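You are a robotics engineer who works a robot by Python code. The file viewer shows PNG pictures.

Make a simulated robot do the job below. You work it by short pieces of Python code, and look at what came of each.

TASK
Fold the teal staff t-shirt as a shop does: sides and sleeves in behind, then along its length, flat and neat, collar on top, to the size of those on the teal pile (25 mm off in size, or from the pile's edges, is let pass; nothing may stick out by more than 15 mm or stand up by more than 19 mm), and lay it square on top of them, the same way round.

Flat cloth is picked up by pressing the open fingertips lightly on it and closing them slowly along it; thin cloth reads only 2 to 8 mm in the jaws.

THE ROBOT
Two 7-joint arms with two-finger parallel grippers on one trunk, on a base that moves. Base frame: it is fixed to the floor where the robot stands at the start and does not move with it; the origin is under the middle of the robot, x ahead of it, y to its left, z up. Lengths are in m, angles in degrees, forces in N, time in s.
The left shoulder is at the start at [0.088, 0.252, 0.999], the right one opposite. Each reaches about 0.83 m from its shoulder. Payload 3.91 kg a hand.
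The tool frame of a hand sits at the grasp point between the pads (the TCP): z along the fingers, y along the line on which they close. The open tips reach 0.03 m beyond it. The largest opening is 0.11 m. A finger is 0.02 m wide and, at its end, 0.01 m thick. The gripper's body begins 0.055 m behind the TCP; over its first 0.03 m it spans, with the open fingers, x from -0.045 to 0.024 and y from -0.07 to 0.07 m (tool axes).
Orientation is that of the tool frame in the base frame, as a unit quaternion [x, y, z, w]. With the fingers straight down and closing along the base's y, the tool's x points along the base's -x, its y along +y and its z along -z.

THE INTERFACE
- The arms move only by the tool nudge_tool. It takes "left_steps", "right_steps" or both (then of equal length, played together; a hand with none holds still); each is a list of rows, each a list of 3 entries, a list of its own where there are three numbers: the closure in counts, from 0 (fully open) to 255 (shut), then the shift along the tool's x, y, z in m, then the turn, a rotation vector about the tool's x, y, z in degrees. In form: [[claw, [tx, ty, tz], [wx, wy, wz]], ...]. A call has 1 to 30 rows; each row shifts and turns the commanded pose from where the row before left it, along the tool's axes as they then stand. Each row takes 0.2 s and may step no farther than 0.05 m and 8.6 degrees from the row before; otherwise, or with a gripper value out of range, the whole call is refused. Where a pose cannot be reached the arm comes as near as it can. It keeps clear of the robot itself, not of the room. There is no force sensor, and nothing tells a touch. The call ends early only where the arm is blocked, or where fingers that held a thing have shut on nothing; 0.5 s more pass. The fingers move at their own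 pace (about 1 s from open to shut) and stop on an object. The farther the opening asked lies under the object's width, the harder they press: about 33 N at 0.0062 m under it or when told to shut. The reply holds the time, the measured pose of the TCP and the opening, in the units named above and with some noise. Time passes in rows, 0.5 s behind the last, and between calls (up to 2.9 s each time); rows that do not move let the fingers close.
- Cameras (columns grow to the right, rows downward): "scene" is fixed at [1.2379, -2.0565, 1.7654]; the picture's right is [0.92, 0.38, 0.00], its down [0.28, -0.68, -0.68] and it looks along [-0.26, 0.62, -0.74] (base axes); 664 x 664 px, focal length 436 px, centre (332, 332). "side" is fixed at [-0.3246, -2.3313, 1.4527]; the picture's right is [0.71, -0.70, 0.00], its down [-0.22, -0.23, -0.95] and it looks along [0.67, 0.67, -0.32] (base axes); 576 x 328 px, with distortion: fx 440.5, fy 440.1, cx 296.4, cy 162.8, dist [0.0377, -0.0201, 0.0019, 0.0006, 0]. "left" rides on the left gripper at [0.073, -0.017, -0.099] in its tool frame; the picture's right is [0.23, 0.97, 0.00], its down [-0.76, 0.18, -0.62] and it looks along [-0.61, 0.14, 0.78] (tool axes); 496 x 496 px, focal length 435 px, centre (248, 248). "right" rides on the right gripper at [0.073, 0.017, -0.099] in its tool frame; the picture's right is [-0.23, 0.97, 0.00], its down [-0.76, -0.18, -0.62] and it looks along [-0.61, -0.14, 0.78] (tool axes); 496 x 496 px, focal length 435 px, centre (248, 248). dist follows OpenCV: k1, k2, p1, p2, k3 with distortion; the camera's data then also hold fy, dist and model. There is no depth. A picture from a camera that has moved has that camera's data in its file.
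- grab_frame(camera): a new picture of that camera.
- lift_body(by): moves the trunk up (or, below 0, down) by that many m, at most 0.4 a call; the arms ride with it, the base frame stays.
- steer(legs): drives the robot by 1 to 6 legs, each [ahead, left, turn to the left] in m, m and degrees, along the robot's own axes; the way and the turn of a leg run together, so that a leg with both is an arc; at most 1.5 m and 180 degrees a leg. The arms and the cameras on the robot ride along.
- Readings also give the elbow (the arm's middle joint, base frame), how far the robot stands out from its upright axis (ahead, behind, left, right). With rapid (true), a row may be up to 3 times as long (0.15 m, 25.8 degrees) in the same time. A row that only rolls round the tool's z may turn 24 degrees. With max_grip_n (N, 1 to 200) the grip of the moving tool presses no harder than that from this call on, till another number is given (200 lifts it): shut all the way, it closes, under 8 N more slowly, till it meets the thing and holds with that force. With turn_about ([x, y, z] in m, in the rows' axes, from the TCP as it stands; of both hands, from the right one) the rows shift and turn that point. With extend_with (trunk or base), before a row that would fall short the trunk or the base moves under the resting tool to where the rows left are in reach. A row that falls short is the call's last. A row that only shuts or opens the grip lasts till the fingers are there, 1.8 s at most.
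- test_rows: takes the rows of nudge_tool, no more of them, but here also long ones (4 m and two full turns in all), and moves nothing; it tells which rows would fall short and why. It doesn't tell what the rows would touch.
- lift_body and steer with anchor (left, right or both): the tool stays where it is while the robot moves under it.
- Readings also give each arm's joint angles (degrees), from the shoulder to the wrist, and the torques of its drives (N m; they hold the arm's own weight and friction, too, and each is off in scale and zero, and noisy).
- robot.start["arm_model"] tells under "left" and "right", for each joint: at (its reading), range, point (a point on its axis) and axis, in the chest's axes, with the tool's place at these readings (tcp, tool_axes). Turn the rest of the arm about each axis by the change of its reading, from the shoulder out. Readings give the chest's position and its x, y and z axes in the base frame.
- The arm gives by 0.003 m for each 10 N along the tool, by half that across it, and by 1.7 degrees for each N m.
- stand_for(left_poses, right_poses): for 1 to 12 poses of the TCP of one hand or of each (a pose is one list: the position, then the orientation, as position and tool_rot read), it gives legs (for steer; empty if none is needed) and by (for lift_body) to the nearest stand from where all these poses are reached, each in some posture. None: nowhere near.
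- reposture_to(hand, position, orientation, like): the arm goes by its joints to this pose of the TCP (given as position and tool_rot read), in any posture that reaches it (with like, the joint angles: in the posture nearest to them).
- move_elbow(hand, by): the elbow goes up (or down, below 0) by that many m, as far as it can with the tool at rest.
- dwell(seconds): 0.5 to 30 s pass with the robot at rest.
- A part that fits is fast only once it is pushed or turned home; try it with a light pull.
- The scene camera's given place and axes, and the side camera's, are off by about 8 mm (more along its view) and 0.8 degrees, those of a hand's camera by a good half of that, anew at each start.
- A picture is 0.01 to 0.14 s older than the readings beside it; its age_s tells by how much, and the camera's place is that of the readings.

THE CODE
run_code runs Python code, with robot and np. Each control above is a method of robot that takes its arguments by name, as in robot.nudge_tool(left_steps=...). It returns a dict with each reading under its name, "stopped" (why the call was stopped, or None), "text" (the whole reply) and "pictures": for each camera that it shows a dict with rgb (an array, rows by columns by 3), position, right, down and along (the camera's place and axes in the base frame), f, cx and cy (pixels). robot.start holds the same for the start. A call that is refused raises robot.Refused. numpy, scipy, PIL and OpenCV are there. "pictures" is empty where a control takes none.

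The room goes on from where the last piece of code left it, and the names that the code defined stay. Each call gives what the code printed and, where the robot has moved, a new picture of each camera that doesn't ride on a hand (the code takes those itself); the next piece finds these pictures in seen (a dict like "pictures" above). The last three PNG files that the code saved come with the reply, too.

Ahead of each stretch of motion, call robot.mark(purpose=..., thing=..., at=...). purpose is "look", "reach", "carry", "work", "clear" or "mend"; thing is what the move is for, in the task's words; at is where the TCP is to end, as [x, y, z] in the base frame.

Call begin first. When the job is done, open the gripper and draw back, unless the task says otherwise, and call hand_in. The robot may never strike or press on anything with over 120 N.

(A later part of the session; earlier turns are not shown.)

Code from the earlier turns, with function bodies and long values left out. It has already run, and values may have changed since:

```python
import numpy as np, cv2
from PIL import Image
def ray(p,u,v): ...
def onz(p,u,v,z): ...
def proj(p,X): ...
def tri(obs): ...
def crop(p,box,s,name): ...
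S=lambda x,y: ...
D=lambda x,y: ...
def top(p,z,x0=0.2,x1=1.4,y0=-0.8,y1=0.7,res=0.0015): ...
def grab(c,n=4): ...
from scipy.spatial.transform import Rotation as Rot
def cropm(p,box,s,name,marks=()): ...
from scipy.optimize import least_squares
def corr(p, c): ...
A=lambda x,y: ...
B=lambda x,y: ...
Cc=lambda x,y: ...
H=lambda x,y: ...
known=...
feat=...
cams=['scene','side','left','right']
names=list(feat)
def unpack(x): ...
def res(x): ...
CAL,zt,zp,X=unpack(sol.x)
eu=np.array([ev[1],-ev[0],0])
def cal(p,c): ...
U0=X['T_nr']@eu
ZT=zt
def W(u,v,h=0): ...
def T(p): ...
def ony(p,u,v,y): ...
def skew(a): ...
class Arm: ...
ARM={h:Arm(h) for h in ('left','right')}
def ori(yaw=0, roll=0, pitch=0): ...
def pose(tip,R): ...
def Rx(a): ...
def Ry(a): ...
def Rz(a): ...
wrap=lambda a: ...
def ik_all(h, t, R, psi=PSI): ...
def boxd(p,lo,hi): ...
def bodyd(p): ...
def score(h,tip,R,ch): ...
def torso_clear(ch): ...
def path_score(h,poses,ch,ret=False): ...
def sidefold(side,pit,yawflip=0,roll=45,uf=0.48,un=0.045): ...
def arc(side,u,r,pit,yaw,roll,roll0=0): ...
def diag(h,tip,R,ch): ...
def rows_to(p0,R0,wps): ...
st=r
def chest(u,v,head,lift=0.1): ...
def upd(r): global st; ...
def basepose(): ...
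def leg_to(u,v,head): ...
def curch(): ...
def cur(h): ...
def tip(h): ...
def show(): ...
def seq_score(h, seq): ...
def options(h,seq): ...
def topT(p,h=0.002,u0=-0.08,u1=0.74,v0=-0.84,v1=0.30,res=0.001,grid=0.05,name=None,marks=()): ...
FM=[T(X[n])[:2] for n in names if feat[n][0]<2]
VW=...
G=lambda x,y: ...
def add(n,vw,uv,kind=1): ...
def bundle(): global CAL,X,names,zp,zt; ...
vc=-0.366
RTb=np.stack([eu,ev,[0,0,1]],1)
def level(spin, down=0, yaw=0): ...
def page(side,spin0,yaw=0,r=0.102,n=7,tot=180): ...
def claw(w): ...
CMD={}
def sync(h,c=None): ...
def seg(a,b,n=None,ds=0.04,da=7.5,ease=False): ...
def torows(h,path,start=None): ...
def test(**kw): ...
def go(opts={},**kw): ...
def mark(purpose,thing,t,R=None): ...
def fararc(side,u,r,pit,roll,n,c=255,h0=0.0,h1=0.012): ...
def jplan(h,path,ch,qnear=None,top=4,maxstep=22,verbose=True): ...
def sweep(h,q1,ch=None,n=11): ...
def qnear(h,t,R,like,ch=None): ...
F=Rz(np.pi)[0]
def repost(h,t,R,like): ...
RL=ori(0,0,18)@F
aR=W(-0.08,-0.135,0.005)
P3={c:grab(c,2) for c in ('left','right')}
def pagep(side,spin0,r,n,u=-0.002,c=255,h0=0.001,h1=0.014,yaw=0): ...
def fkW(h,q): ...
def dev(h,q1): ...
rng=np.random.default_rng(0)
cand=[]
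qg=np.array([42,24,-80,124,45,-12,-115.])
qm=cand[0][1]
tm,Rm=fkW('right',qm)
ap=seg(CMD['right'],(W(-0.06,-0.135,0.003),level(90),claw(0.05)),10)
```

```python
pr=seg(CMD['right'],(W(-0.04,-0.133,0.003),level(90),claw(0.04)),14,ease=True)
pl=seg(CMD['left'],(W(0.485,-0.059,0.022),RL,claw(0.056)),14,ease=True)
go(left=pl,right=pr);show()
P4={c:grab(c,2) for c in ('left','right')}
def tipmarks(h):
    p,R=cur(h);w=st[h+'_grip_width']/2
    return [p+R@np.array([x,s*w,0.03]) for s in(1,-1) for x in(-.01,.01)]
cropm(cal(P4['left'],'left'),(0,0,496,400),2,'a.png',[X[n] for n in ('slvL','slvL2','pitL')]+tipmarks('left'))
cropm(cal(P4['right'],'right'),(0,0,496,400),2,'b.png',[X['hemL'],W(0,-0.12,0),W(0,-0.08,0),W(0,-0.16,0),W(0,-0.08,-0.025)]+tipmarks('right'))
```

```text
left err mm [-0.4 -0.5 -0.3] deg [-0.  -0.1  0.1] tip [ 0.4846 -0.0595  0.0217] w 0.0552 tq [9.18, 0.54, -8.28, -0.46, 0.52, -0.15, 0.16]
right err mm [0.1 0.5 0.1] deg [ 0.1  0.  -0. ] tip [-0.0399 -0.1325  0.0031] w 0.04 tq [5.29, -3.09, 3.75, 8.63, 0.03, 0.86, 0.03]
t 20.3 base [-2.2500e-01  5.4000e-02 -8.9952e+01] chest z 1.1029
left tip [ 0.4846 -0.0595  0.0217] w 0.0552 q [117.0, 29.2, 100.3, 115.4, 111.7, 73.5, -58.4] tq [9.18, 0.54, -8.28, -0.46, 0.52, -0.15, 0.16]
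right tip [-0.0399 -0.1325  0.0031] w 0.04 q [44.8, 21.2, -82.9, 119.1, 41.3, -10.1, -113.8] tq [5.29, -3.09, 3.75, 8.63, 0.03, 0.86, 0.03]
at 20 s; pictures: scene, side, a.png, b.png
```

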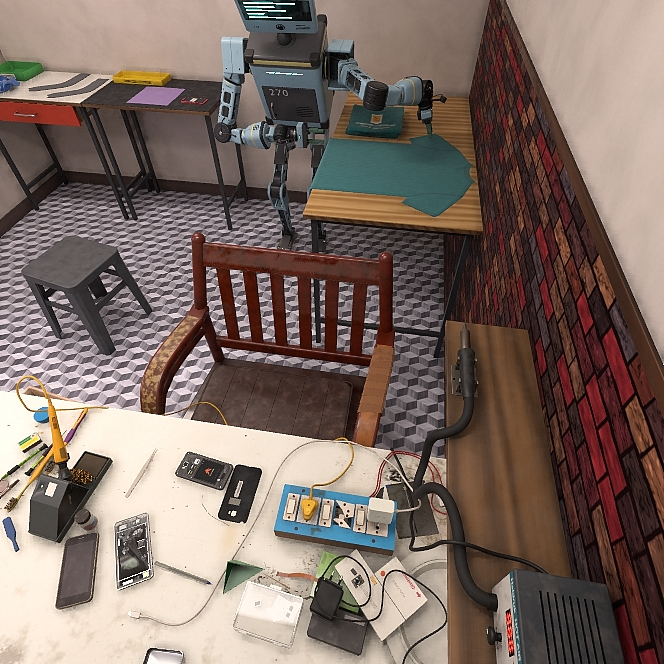

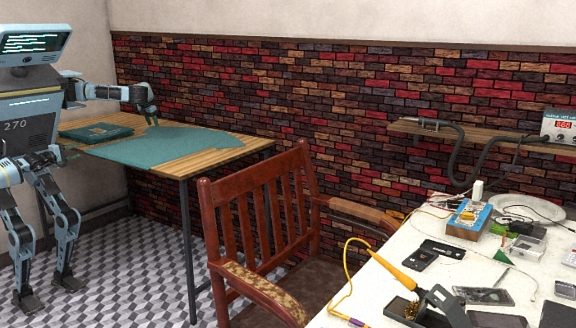

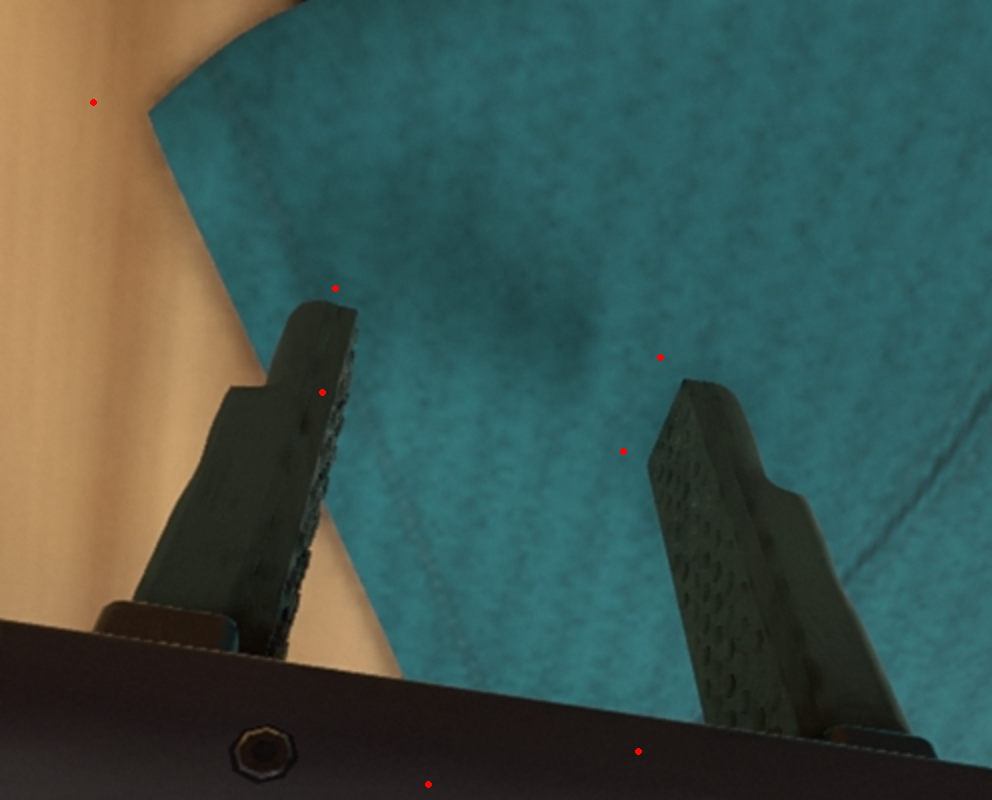

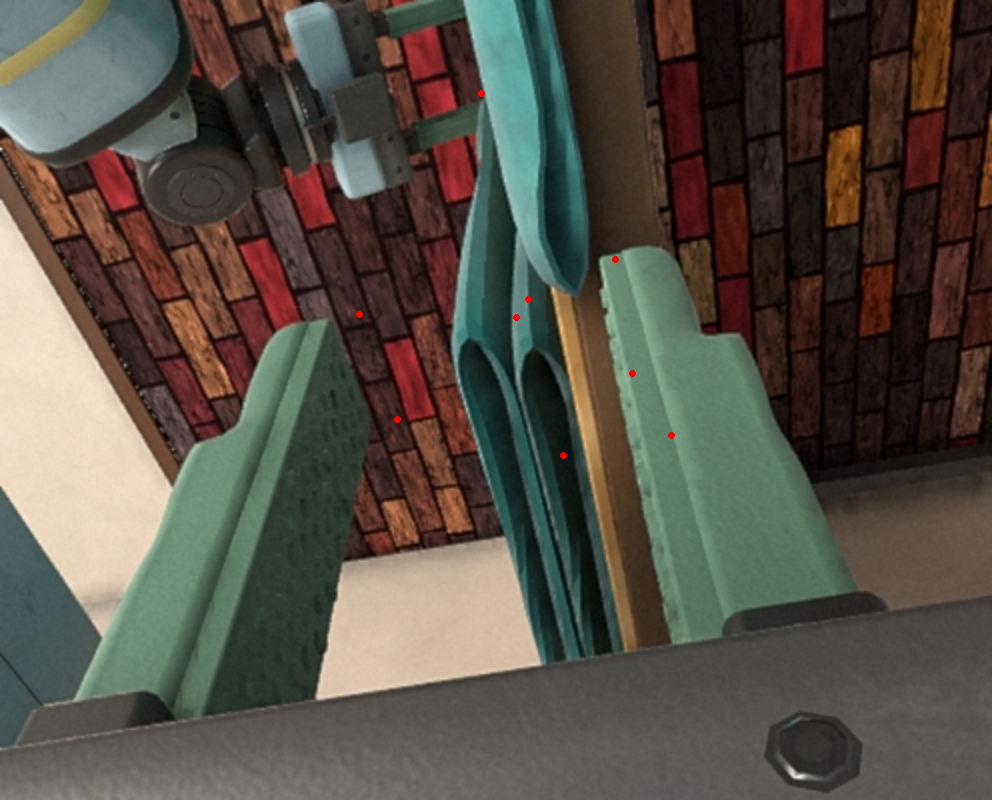

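```python
VW['l3']=('left',P3['left']);VW['l4']=('left',P4['left']);VW['r4']=('right',P4['right'])
for n,xy in dict(slvL=(334,47),slvL2=(518,545),pitL=(659,517)).items(): add(n,'l3',H(*xy))
add('slvL','l4',H(148,113))
def toolcam(h):
    p=P4[h];t,R=cur(h);q=dict(p)
    q['position']=R.T@(p['position']-t)
    for k in('right','down','along'): q[k]=R.T@p[k]
    return q
TC={h:toolcam(h) for h in('left','right')};print({h:TC[h]['position'].round(4) for h in TC})
FO=[('left',.11,-1,1,(187,274)),('left',.11,1,1,(831,410)),('left',.11,1,-1,(783,491)),('left',.0552,-1,1,(357,311)),('left',.0552,1,1,(683,380)),('left',.0552,1,-1,(648,465)),
('right',.11,-1,1,(124,367)),('right',.11,-1,-1,(175,460)),('right',.11,1,1,(846,205)),('right',.11,1,-1,(846,320)),('right',.04,-1,1,(329,320)),('right',.04,-1,-1,(369,416)),('right',.04,1,1,(600,257))]
LINES=[('r4',H(563,293),0),('r4',H(635,648),0)]
feat['hemL']=(1,feat['hemL'][1]+[('r4',H(563,292))])
def bundle():
    global CAL,zt,zp,X,names,EV,FG
    names=list(feat);hv=[k for k in VW if VW[k][0] in('left','right')];N=26+2*len(names)
    def res(x):
        C,zt,zp,X=unpack(x);r=[]
        Q={k:corr(p,C[c]) for k,(c,p) in VW.items()}
        for i,k in enumerate(hv):
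            e=x[N+6*i:N+6*i+6];Q[k]=corr(Q[k],e);r+=list(e[:3]/np.radians(.2))+list(e[3:]/.002)
            if k=='l4': r+=list((e-x[N+6*hv.index('l3'):][:6])/np.array([.002]*3+[.0007]*3))
        a_,dz,dw=x[-3:];r+=[(a_-.0095)/.001,dz/.001,dw/.0007]
        for h,w,sy,sx,uv in FO: r+=list((proj(corr(TC[h],C[h]),[sx*a_,sy*(w/2+dw),.03+dz])[0]-H(*uv))/1.2)
        for c in cams:
            k=1 if c in('scene','side') else 0.6
            r+=list(C[c][:3]/np.radians(0.55*k))+list(C[c][3:]/np.array([.005,.005,.009])/k)
        for c,uv,Xk in known: r+=list((proj(Q[c],Xk)[0]-uv)/0.7)
        for n in names:
            for c,uv in feat[n][1]:
                s=0.6 if c in('scene','side') else (1.0 if c[1] not in '34' else 4)
                if feat[n][0]==2: s*=2
                r+=list((proj(Q[c],X[n])[0]-uv)/s)
        a=X['T_fr']-X['T_nr'];b=X['T_nl']-X['T_nr']
        for k,uv,_ in LINES:
            o,d=ray(Q[k],*uv);n_=np.cross(d,b);r.append((X['T_nr']-o)@n_/np.linalg.norm(n_)/0.0005)
        r+=[a@b/np.linalg.norm(b)/0.002]+list((X['T_nr']+a+b-X['T_fl'])[:2]/0.003)
        return np.array(r)
    x0=np.r_[np.zeros(24),0.80,0.84,np.concatenate([onz(VW[feat[n][1][0][0]][1],*feat[n][1][0][1],0.81)[:2] for n in names]),np.zeros(6*len(hv)),.0095,0,0]
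    sol=least_squares(res,x0,loss='soft_l1',x_scale=0.01)
    CAL,zt,zp,X=unpack(sol.x);cov=np.linalg.inv(sol.jac.T@sol.jac);FG=sol.x[-3:]
    print('cost',sol.cost,'zt',zt,'zp',zp,np.sqrt(np.diag(cov))[24:26],FG)
    for c in cams: print(c,np.degrees(CAL[c][:3]).round(2),CAL[c][3:].round(4))
    for i,k in enumerate(hv):
        e=sol.x[N+6*i:N+6*i+6];p=VW[k][1];print(k,'true-told',(RTb.T@np.stack([p['right'],p['down'],p['along']],1)@e[3:]*1000).round(1))
    for n in names: print(n,T(X[n]).round(3))
bundle()
```

```text
{'left': array([ 0.0726, -0.0165, -0.0993]), 'right': array([ 0.0726,  0.0173, -0.0991])}
cost 33.63871833923862 zt 0.8004062244905658 zp 0.8339942350729274 [0.00173229 0.00289718] [ 0.00926858 -0.00032181  0.00079898]
scene [-0.34  0.07  0.52] [ 0.0005 -0.0014 -0.0059]
side [-0.02 -0.56 -0.3 ] [-0.0019 -0.0064 -0.003 ]
left [ 0.06  0.23 -0.04] [-0.0037 -0.0037 -0.0049]
right [ 0.08 -0.4   0.13] [0.0035 0.0022 0.0116]
left true-told [0.3 0.2 0.1]
right true-told [ 0.4 -0.8  0.5]
l1 true-told [ 0.1  0.4 -0.3]
r1 true-told [-0.  -0.6 -0. ]
l2 true-told [0.4 0.1 0.4]
r2 true-told [-0.4  0.1 -0.3]
l3 true-told [-0.4  0.4 -0. ]
l4 true-told [-0.4  0.4  0. ]
r4 true-told [-0.4 -0.8  8.2]
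T_nr [-0.    -0.805 -0.002]
T_fr [ 0.698 -0.806 -0.002]
T_fl [ 0.699  0.545 -0.002]
T_nl [ 0.001  0.546 -0.002]
slvR [ 0.516 -0.747  0.   ]
slvR2 [ 0.383 -0.666  0.   ]
pitR [ 0.401 -0.62   0.   ]
edgeR [-0.002 -0.616  0.   ]
slvL [0.515 0.012 0.   ]
slvL2 [ 0.382 -0.072  0.   ]
pitL [ 0.4   -0.118  0.   ]
hemL [-0.012 -0.125  0.   ]
neckL [ 0.684 -0.299  0.   ]
neckR [ 0.688 -0.442  0.   ]
shL [ 0.629 -0.158  0.   ]
shR [ 0.628 -0.578  0.   ]
pile1 [0.064 0.236 0.032]
pile2 [0.339 0.24  0.032]
pile3 [ 0.339 -0.071  0.032]
pile4 [ 0.072 -0.07   0.032]
crest1 [0.172 0.124 0.032]
crest2 [0.229 0.132 0.032]
crest3 [0.174 0.021 0.032]
crest4 [0.231 0.024 0.032]
hemR [-0.014 -0.611  0.   ]
at 20 s; pictures: none, as the robot has not moved
```

```python
def onu(p,x,y,u):
    o,d=ray(p,x,y);return T(o+d*(u+U0-o@eu)/(d@eu))
q=cal(P4['right'],'right');print('cam',T(q['position']).round(4))
for nm,xy in dict(apex=(573,294),top=(538,215),bot=(588,215),top2=(531,0),bot2=(551,0),edge1=(563,293),edge2=(635,648),low1=(632,0),low2=(660,232)).items():
    print(nm,[onu(q,*H(*xy),u).round(4) for u in ((-0.018,-0.012) if nm[:3] in('ape','top','bot') else (-0.005,0.0))])
for k in ('l3','l4'):
    q=cal(VW[k][1],'left')
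    for n in ('slvL','slvL2','pitL'):
        for c,uv in feat[n][1]:
            if c==k: print(k,n,[T(onz(q,*uv,ZT+h)).round(4) for h in (0,-0.005)])
print(tri([(cal(P3['left'],'left'),*H(334,47)),(cal(P4['left'],'left'),*H(148,113))]))
```

```text
cam [-0.1613 -0.1956 -0.0159]
apex [array([-0.018 , -0.1266, -0.0125]), array([-0.012 , -0.1237, -0.0123])]
top [array([-0.018 , -0.142 , -0.0093]), array([-0.012 , -0.1397, -0.0091])]
bot [array([-0.018 , -0.14  , -0.0175]), array([-0.012 , -0.1377, -0.0175])]
top2 [array([-0.018 , -0.1732, -0.0148]), array([-0.012 , -0.1722, -0.0147])]
bot2 [array([-0.018 , -0.1725, -0.0176]), array([-0.012 , -0.1715, -0.0177])]
edge1 [array([-0.005 , -0.121 , -0.0103]), array([ 0.    , -0.1186, -0.0101])]
edge2 [array([-0.005 , -0.0166, -0.01  ]), array([-0.    , -0.0109, -0.0098])]
low1 [array([-0.005 , -0.1674, -0.0302]), array([ 0.    , -0.1665, -0.0306])]
low2 [array([-0.005 , -0.1288, -0.03  ]), array([ 0.    , -0.1267, -0.0305])]
l3 slvL [array([0.5161, 0.0108, 0.    ]), array([ 0.5166,  0.0113, -0.005 ])]
l3 slvL2 [array([ 0.3805, -0.0728,  0.    ]), array([ 0.3784, -0.0738, -0.005 ])]
l3 pitL [array([ 0.3996, -0.1177,  0.    ]), array([ 0.3978, -0.1195, -0.005 ])]
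l4 slvL [array([0.5155, 0.0111, 0.    ]), array([ 0.5154,  0.0125, -0.005 ])]
(array([0.88289838, 0.20717217, 0.80512452]), [np.float64(0.0002174737877598641), np.float64(0.00021747378775980035)])
at 20 s; pictures: none, as the robot has not moved
```

```python
pr=seg(CMD['right'],(W(-0.025,-0.132,-0.007),level(90),claw(0.04)),2);pr+=seg(pr[-1],(W(-0.006,-0.132,-0.007),level(90),claw(0.04)),3)
pl=seg(CMD['left'],(W(0.485,-0.056,0.003),RL,claw(0.056)),5)
go(left=pl,right=pr)
def look(name='a.png',n=2):
    global PH
    PH={c:cal(grab(c,n),c) for c in ('left','right')}
    Image.fromarray(np.hstack([PH['left']['rgb'][:400],PH['right']['rgb'][:400]])).resize((1984,800),Image.BICUBIC).save(name)
look()
```

```text
left err mm [-0.7 -0.3  0.2] deg [-0.  -0.1  0.1] tip [ 0.4843 -0.0563  0.0032] w 0.0552 tq [8.61, 0.8, -7.8, -0.17, 0.56, -0.14, 0.13]
right err mm [-0.   0.4  0.1] deg [ 0.1  0.  -0. ] tip [-0.006  -0.1316 -0.0069] w 0.04 tq [4.36, -5.68, 3.49, 8.3, -0.02, 0.98, -0.04]
at 22 s; pictures: scene, side, a.png
```

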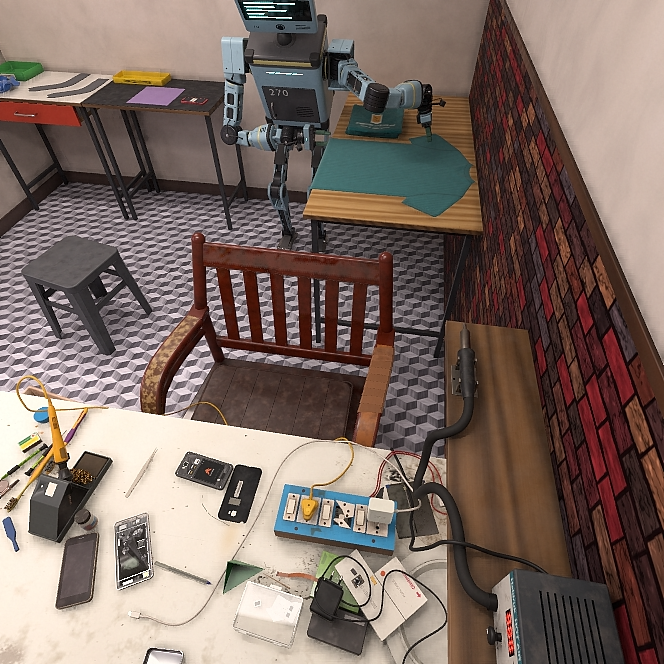

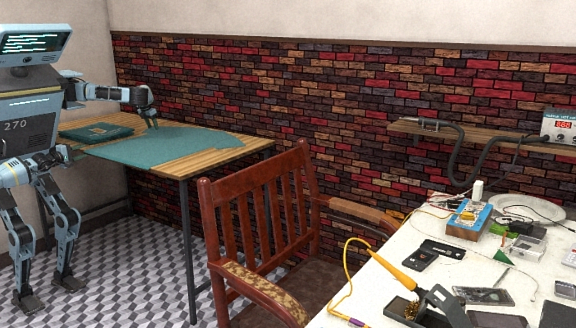

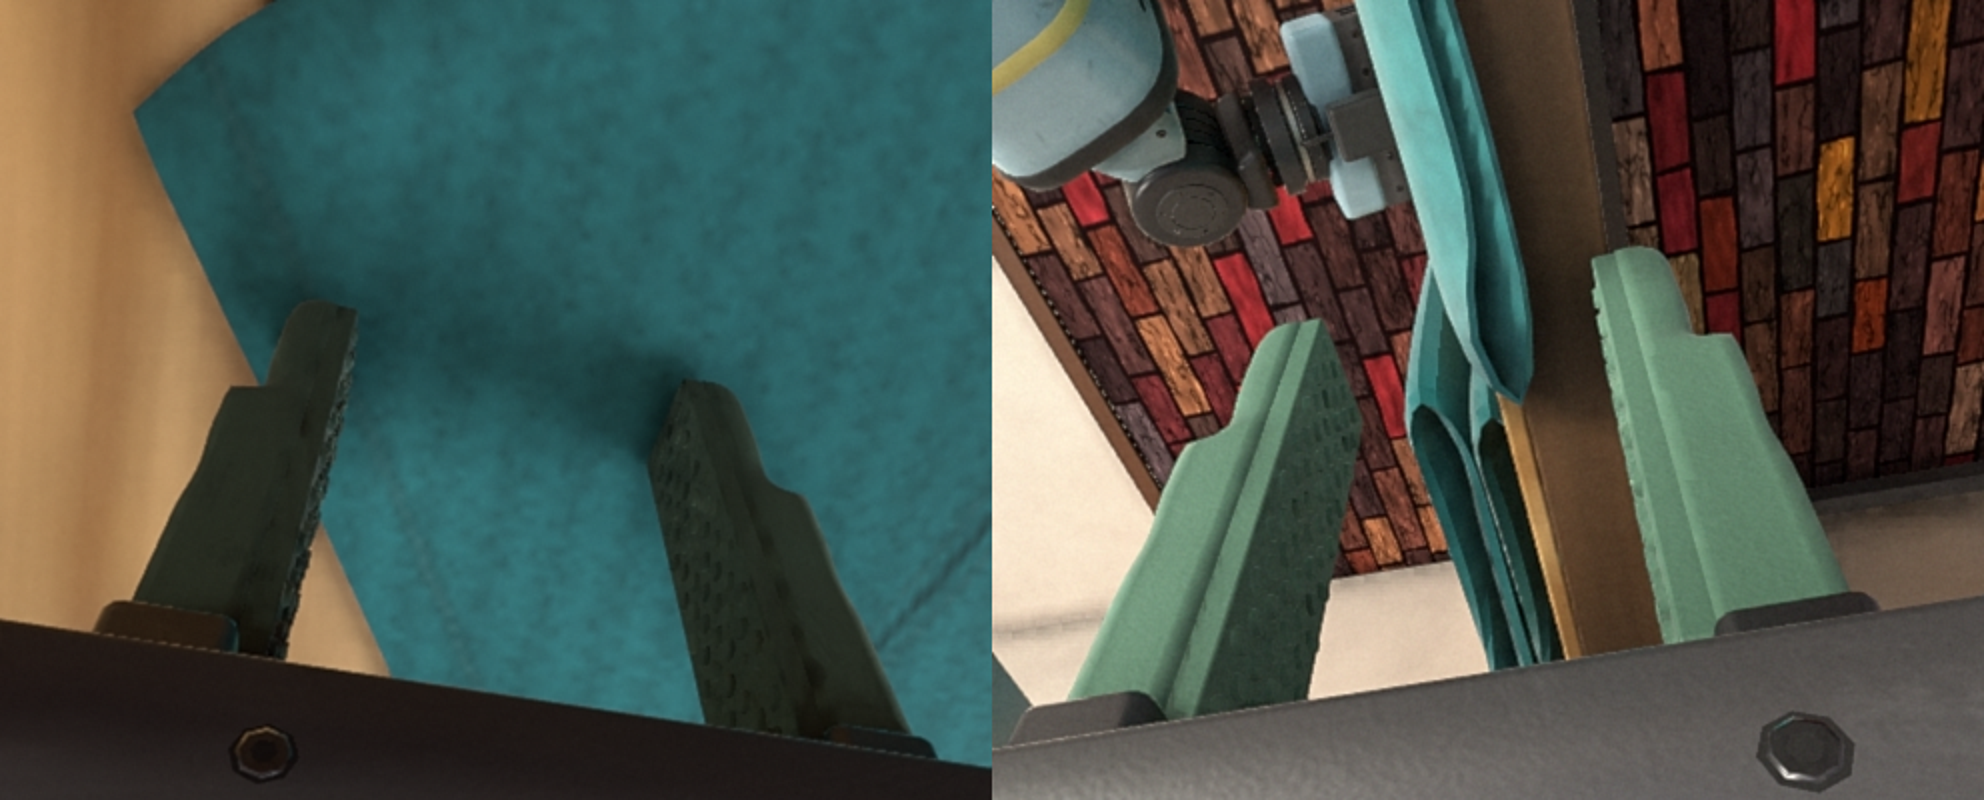

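```python
q4=cal(P4['right'],'right')
Xa,e=tri([(q4,*H(573,294)),(PH['right'],*H(530,402))]);print('apex',T(Xa).round(4),e)
for nm,xy in dict(edge1=(528,403),edge2=(586,656),low1=(575,0),low2=(615,245)).items(): print(nm,[onu(PH['right'],*H(*xy),u).round(4) for u in (-0.005,0.0,0.005)])
go(left=seg(CMD['left'],(W(0.485,-0.056,-0.002),RL,claw(0.056)),2),right=seg(CMD['right'],(W(-0.001,-0.132,-0.007),level(90),claw(0.04)),2))
look()
```

```text
apex [-0.0134 -0.1239 -0.0129] [np.float64(0.0006910171321318035), np.float64(0.0006910171321318391)]
edge1 [array([-0.005 , -0.1182, -0.0122]), array([ 0.    , -0.115 , -0.0117]), array([ 0.005 , -0.1119, -0.0111])]
edge2 [array([-0.005 , -0.0542, -0.0108]), array([ 0.    , -0.0485, -0.0102]), array([ 0.005 , -0.0428, -0.0096])]
low1 [array([-0.005 , -0.1741, -0.0303]), array([ 0.    , -0.1733, -0.0305]), array([ 0.005 , -0.1725, -0.0307])]
low2 [array([-0.005 , -0.1418, -0.0303]), array([ 0.    , -0.1396, -0.0305]), array([ 0.005 , -0.1375, -0.0307])]
left err mm [-0.7 -0.4  3.8] deg [-0.   0.3 -0. ] tip [ 0.4843 -0.0564  0.0018] w 0.0552 tq [8.27, 0.85, -5.04, 0.04, 0.01, -0.01, 0.08]
right err mm [-1.8 -0.1  0.3] deg [ 0.1  0.  -0. ] tip [-0.0028 -0.1321 -0.0067] w 0.04 tq [4.26, -5.77, 3.38, 8.95, -0.09, 0.81, -0.02]
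at 23 s; pictures: scene, side, a.png
```

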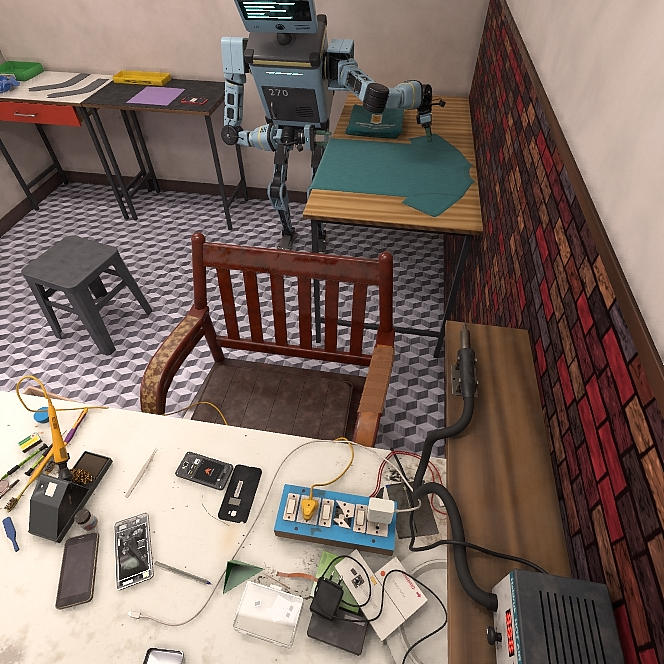

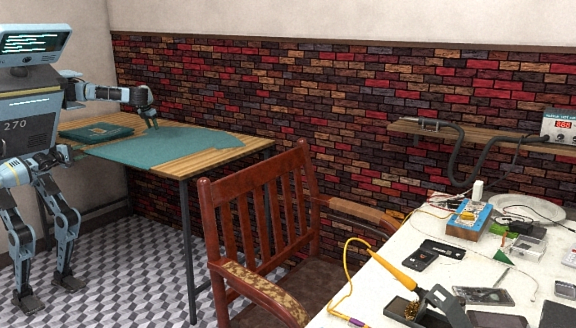

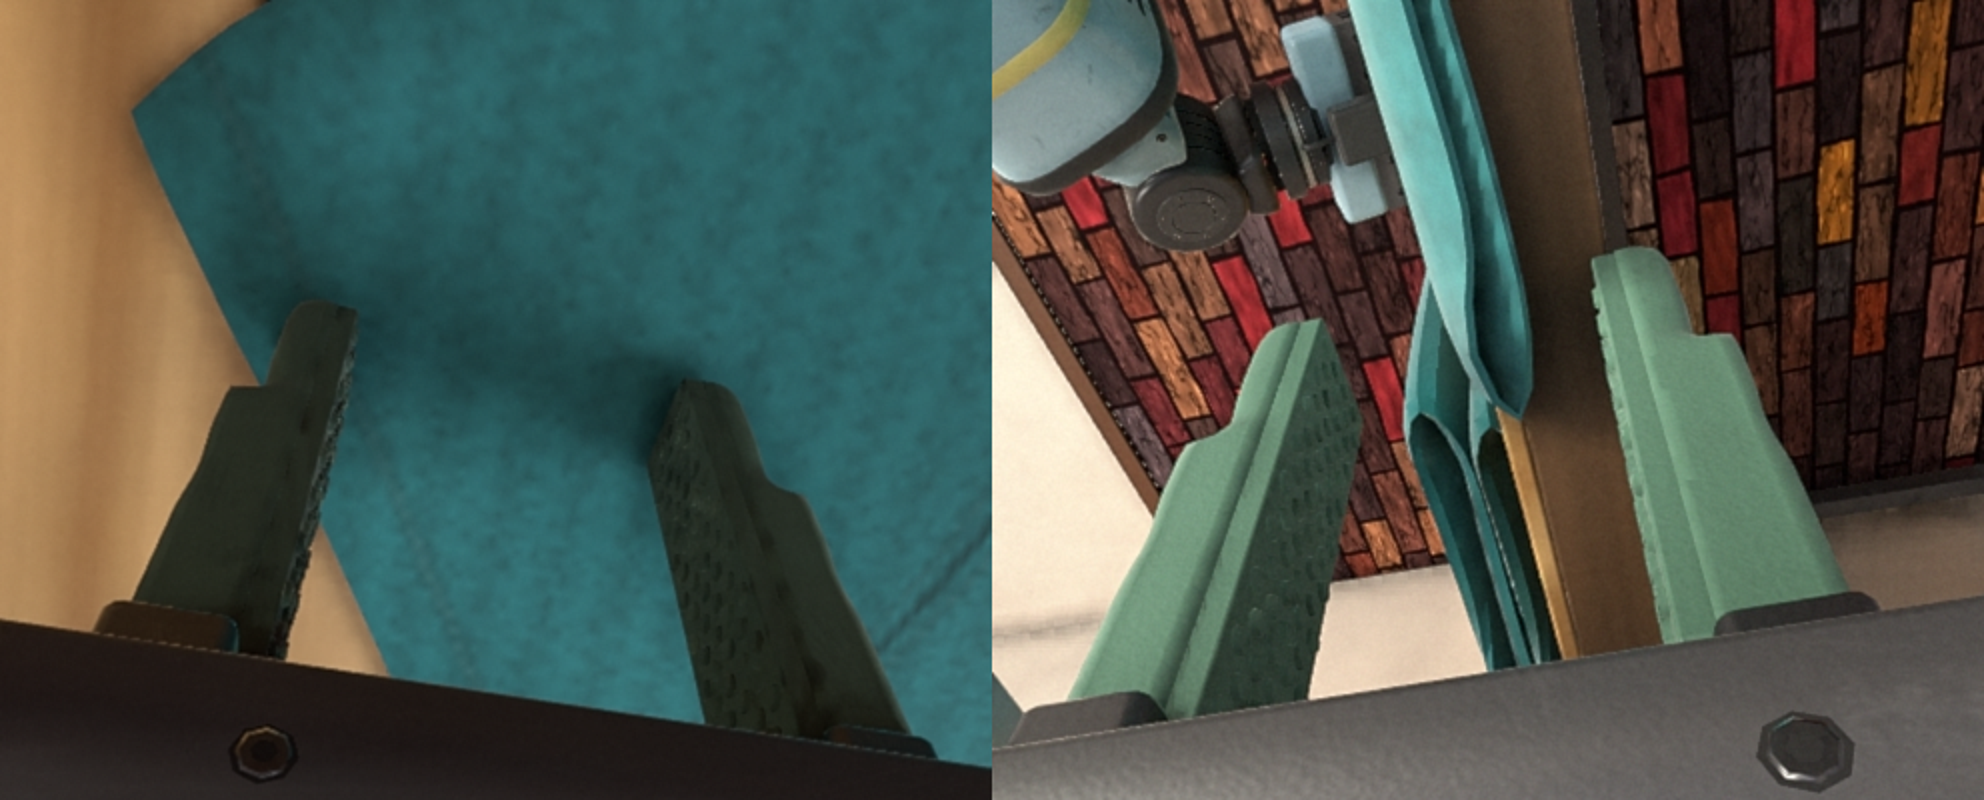

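```python
ws=[0.056,0.049,0.042,0.035,0.028,0.021,0.014,0.0,0.0]
pl=[]
for i,w in enumerate(ws):
    wn=ws[min(i+1,len(ws)-1)] if i>0 else 0.052
    pl.append((W(0.485,-0.056-(0.056-max((w+wn)/2,0.005))/2,-0.0007),RL,claw(w)))
pr=[(W(-0.004,-0.132,-0.007),level(90),claw(w)) for w in (0.04,0.04,0.035,0.03,0.025,0.02,0.014,0,0)]
go(left=pl,right=pr);look()
```

```text
left err mm [-0.6  0.5  2.7] deg [ 0.4  0.1 -0. ] tip [ 0.4844 -0.081   0.002 ] w 0.0034 tq [9.4, -0.3, -5.39, -0.93, 0.5, 0.19, 0.18]
right err mm [-0.7 -0.1 -0.3] deg [ 0.2  0.  -0.1] tip [-0.0047 -0.1321 -0.0073] w 0.0022 tq [4.53, -5.01, 3.44, 8.3, -0.03, 0.87, -0.01]
at 25 s; pictures: scene, side, a.png
```

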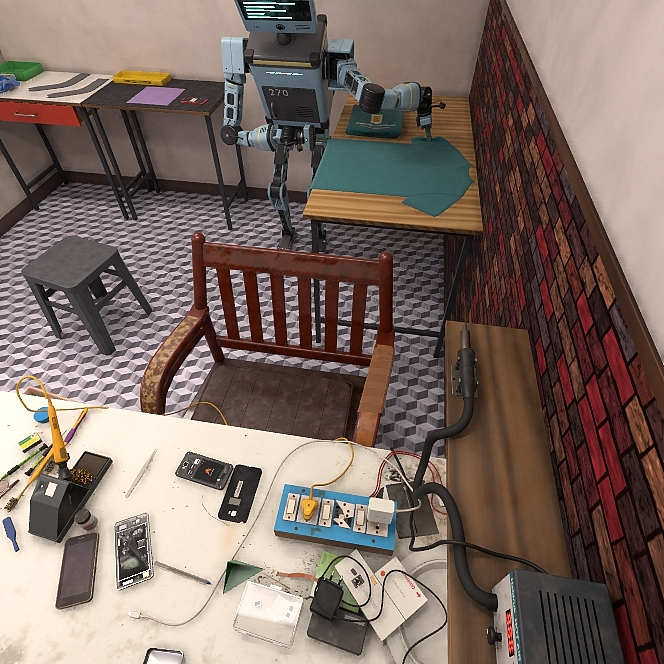

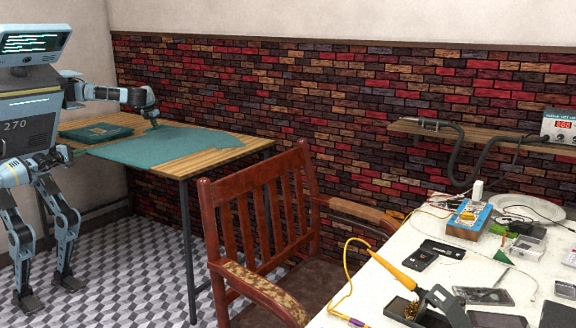

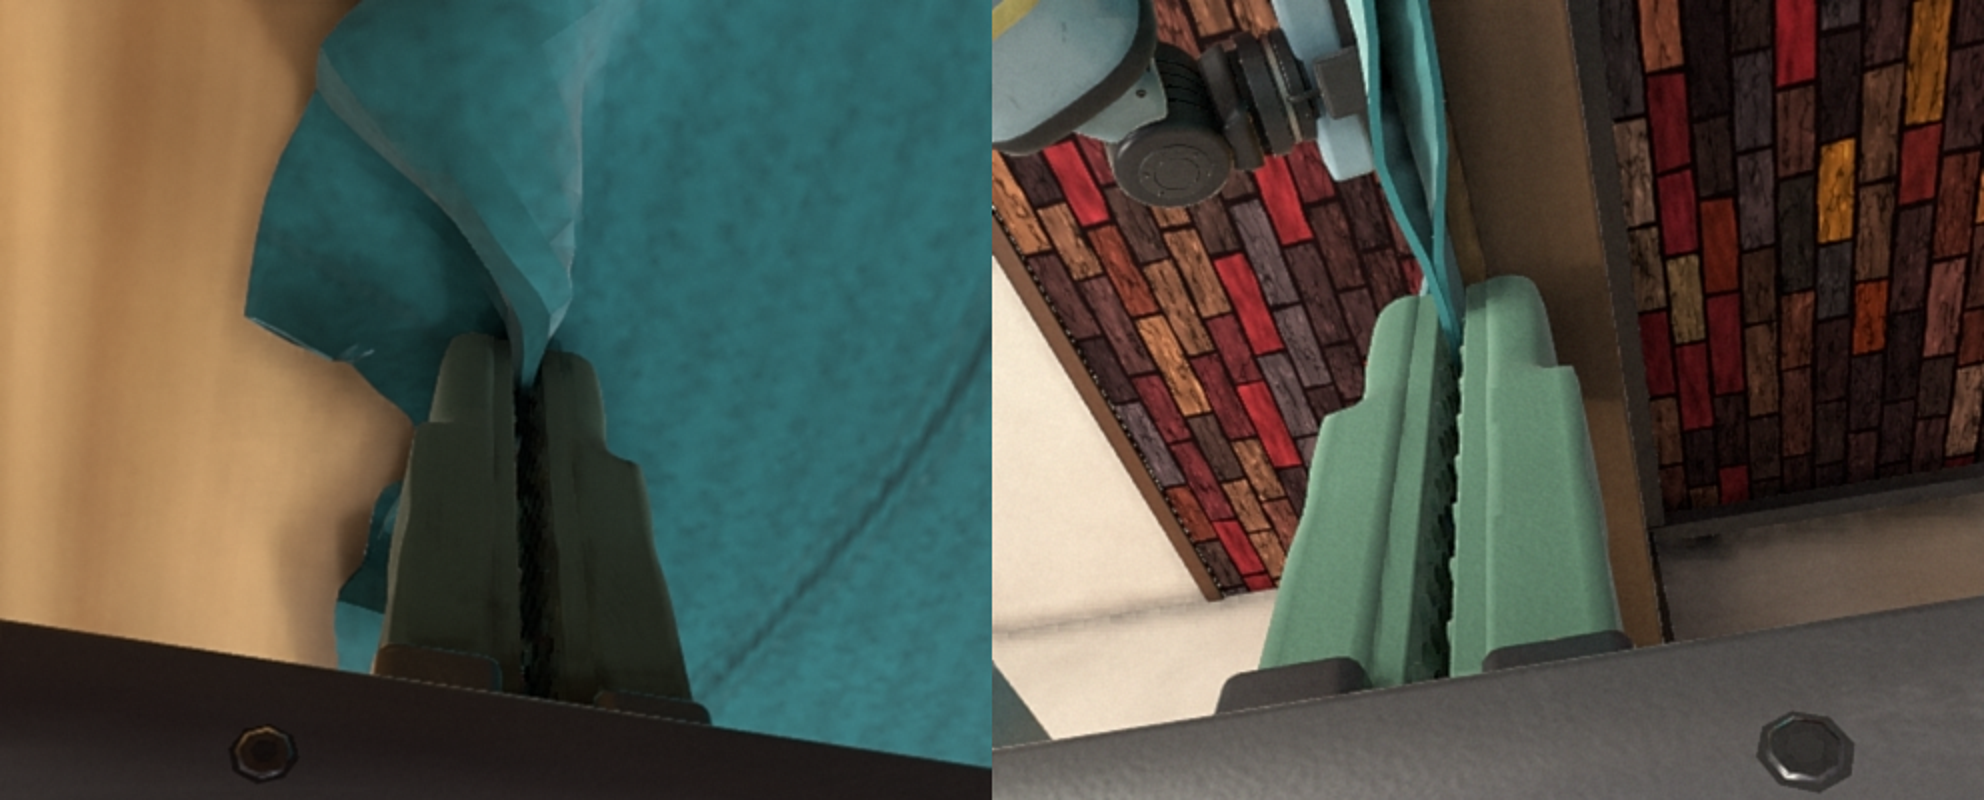

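```python
vc=-0.369;fl=vc+0.138
def foldpaths(side,fl,vL,vR,uL,uR,hL,hR,spin0,n=22,roll=25,pit=18,eL=0.012,eR=0.015):
    rL,rR=abs(vL-fl),abs(vR-fl);pl=[];pr=[]
    s=np.arange(1,n+1)/n;s=0.7*s+0.3*(1-np.cos(np.pi*s))/2
    for k in s:
        th=np.pi*k
        pl.append((W(uL,fl+side*rL*np.cos(th),hL+rL*np.sin(th)+eL*k),ori(0,-side*roll*k,pit)@F,255))
        pr.append((W(uR,fl+side*rR*np.cos(th),hR+rR*np.sin(th)+eR*k),level(spin0+side*180*k),255))
    return pl,pr
pl,pr=foldpaths(1,fl,-0.082,-0.132,0.485,-0.004,0.002,-0.007,90,n=26,roll=28)
test(left=pl,right=pr)
mark('work','teal staff t-shirt, fold the left side and sleeve in',pl[-1][0],pl[-1][1])
go(left=pl[:15],right=pr[:15]);look()
def fixed(name='b.png',n=3):
    global PS
    PS={c:cal(grab(c,n),c) for c in ('scene','side')}
    a=cropm(PS['scene'],(290,70,500,240),5,None);b=cropm(PS['side'],(40,80,290,190),4,None)
    im=Image.new('RGB',(1050,1290));im.paste(a,(0,0));im.paste(b,(0,850));im.save(name)
fixed()
```

```text
every row is in reach
left err mm [-0.7  0.3  0.1] deg [ 0.  -0.1  0.1] tip [ 0.4843 -0.2721  0.1523] w 0.0034 tq [16.34, 0.01, -8.09, -0.93, 0.15, -0.48, 0.18]
right err mm [ 0.  -0.  -0.1] deg [ 0.1 -0.   0.2] tip [-0.004  -0.2585  0.0969] w 0.0025 tq [6.59, -9.07, 0.8, 7.57, 0.55, 0.56, 0.08]
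at 30 s; pictures: scene, side, a.png, b.png
```

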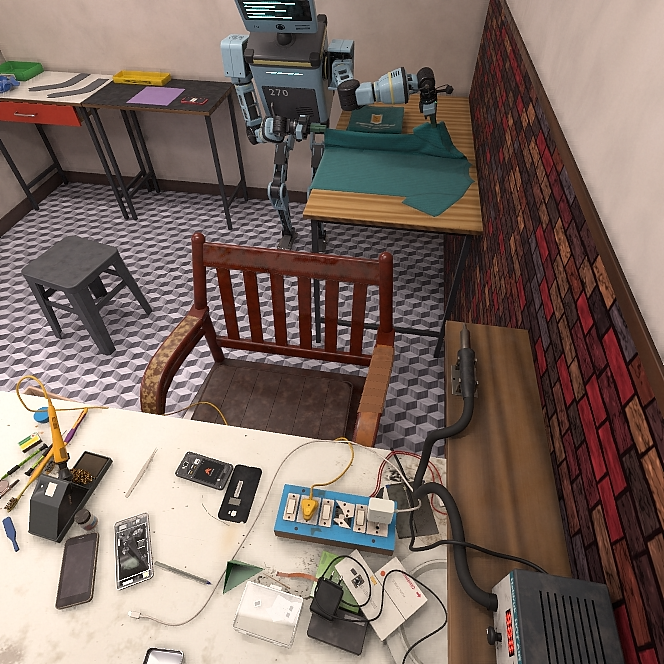

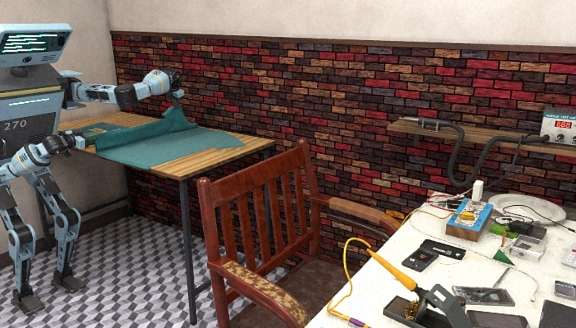

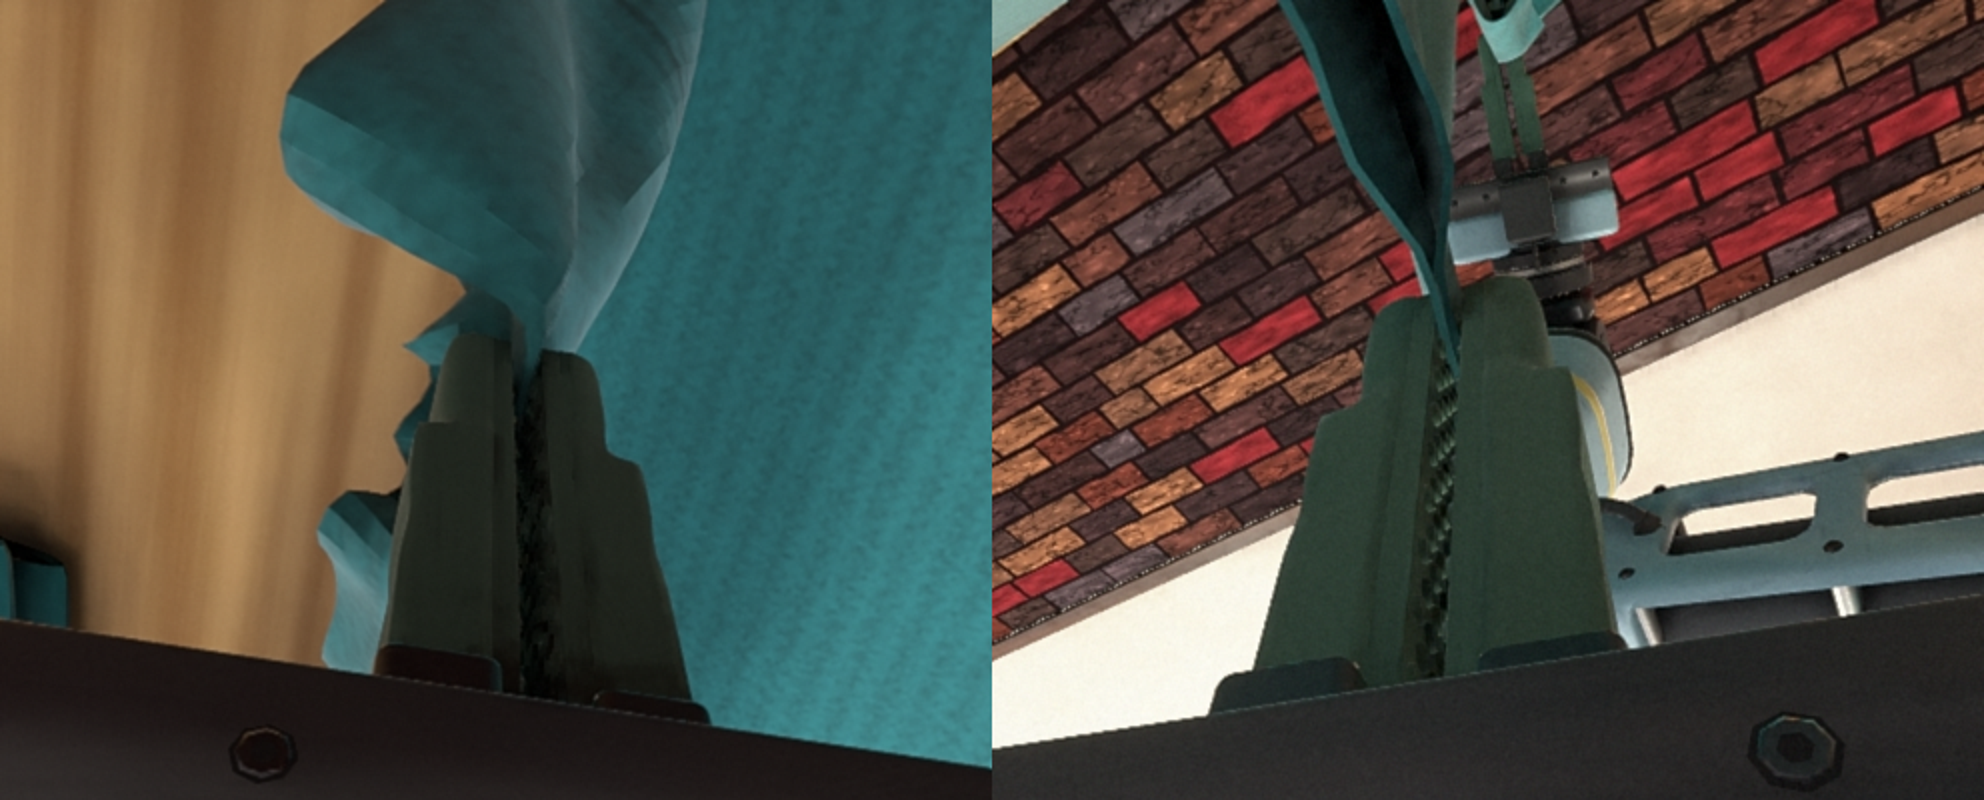

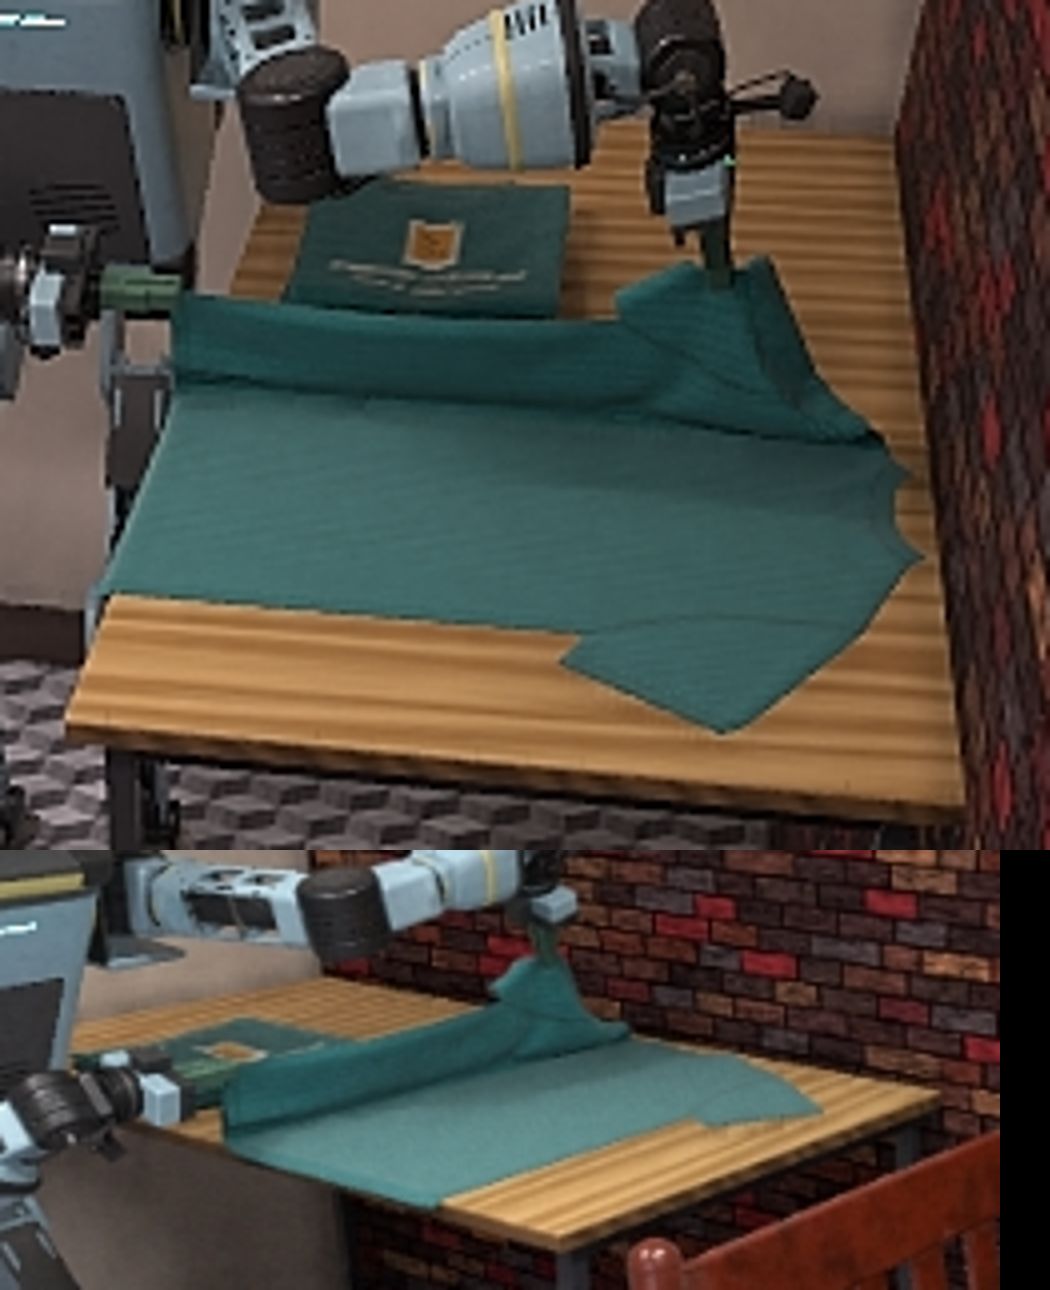

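```python
go(left=pl[15:],right=pr[15:]);look();fixed()
topT(PS['scene'],h=0.005,name='c.png',marks=FM)
```

```text
left err mm [-0.3 -0.3 -0.5] deg [ 0.  -0.3 -0.2] tip [ 0.4847 -0.3803  0.0135] w 0.0034 tq [18.97, 2.46, -5.6, 1.74, -0.17, -0.22, 0.11]
right err mm [-0.5 -0.2 -0.3] deg [ 0.1 -0.2 -0.1] tip [-0.0045 -0.3302  0.0077] w 0.0025 tq [8.98, -8.22, 0.57, 8.23, 0.6, 0.17, 0.11]
at 36 s; pictures: scene, side, a.png, b.png, c.png
```

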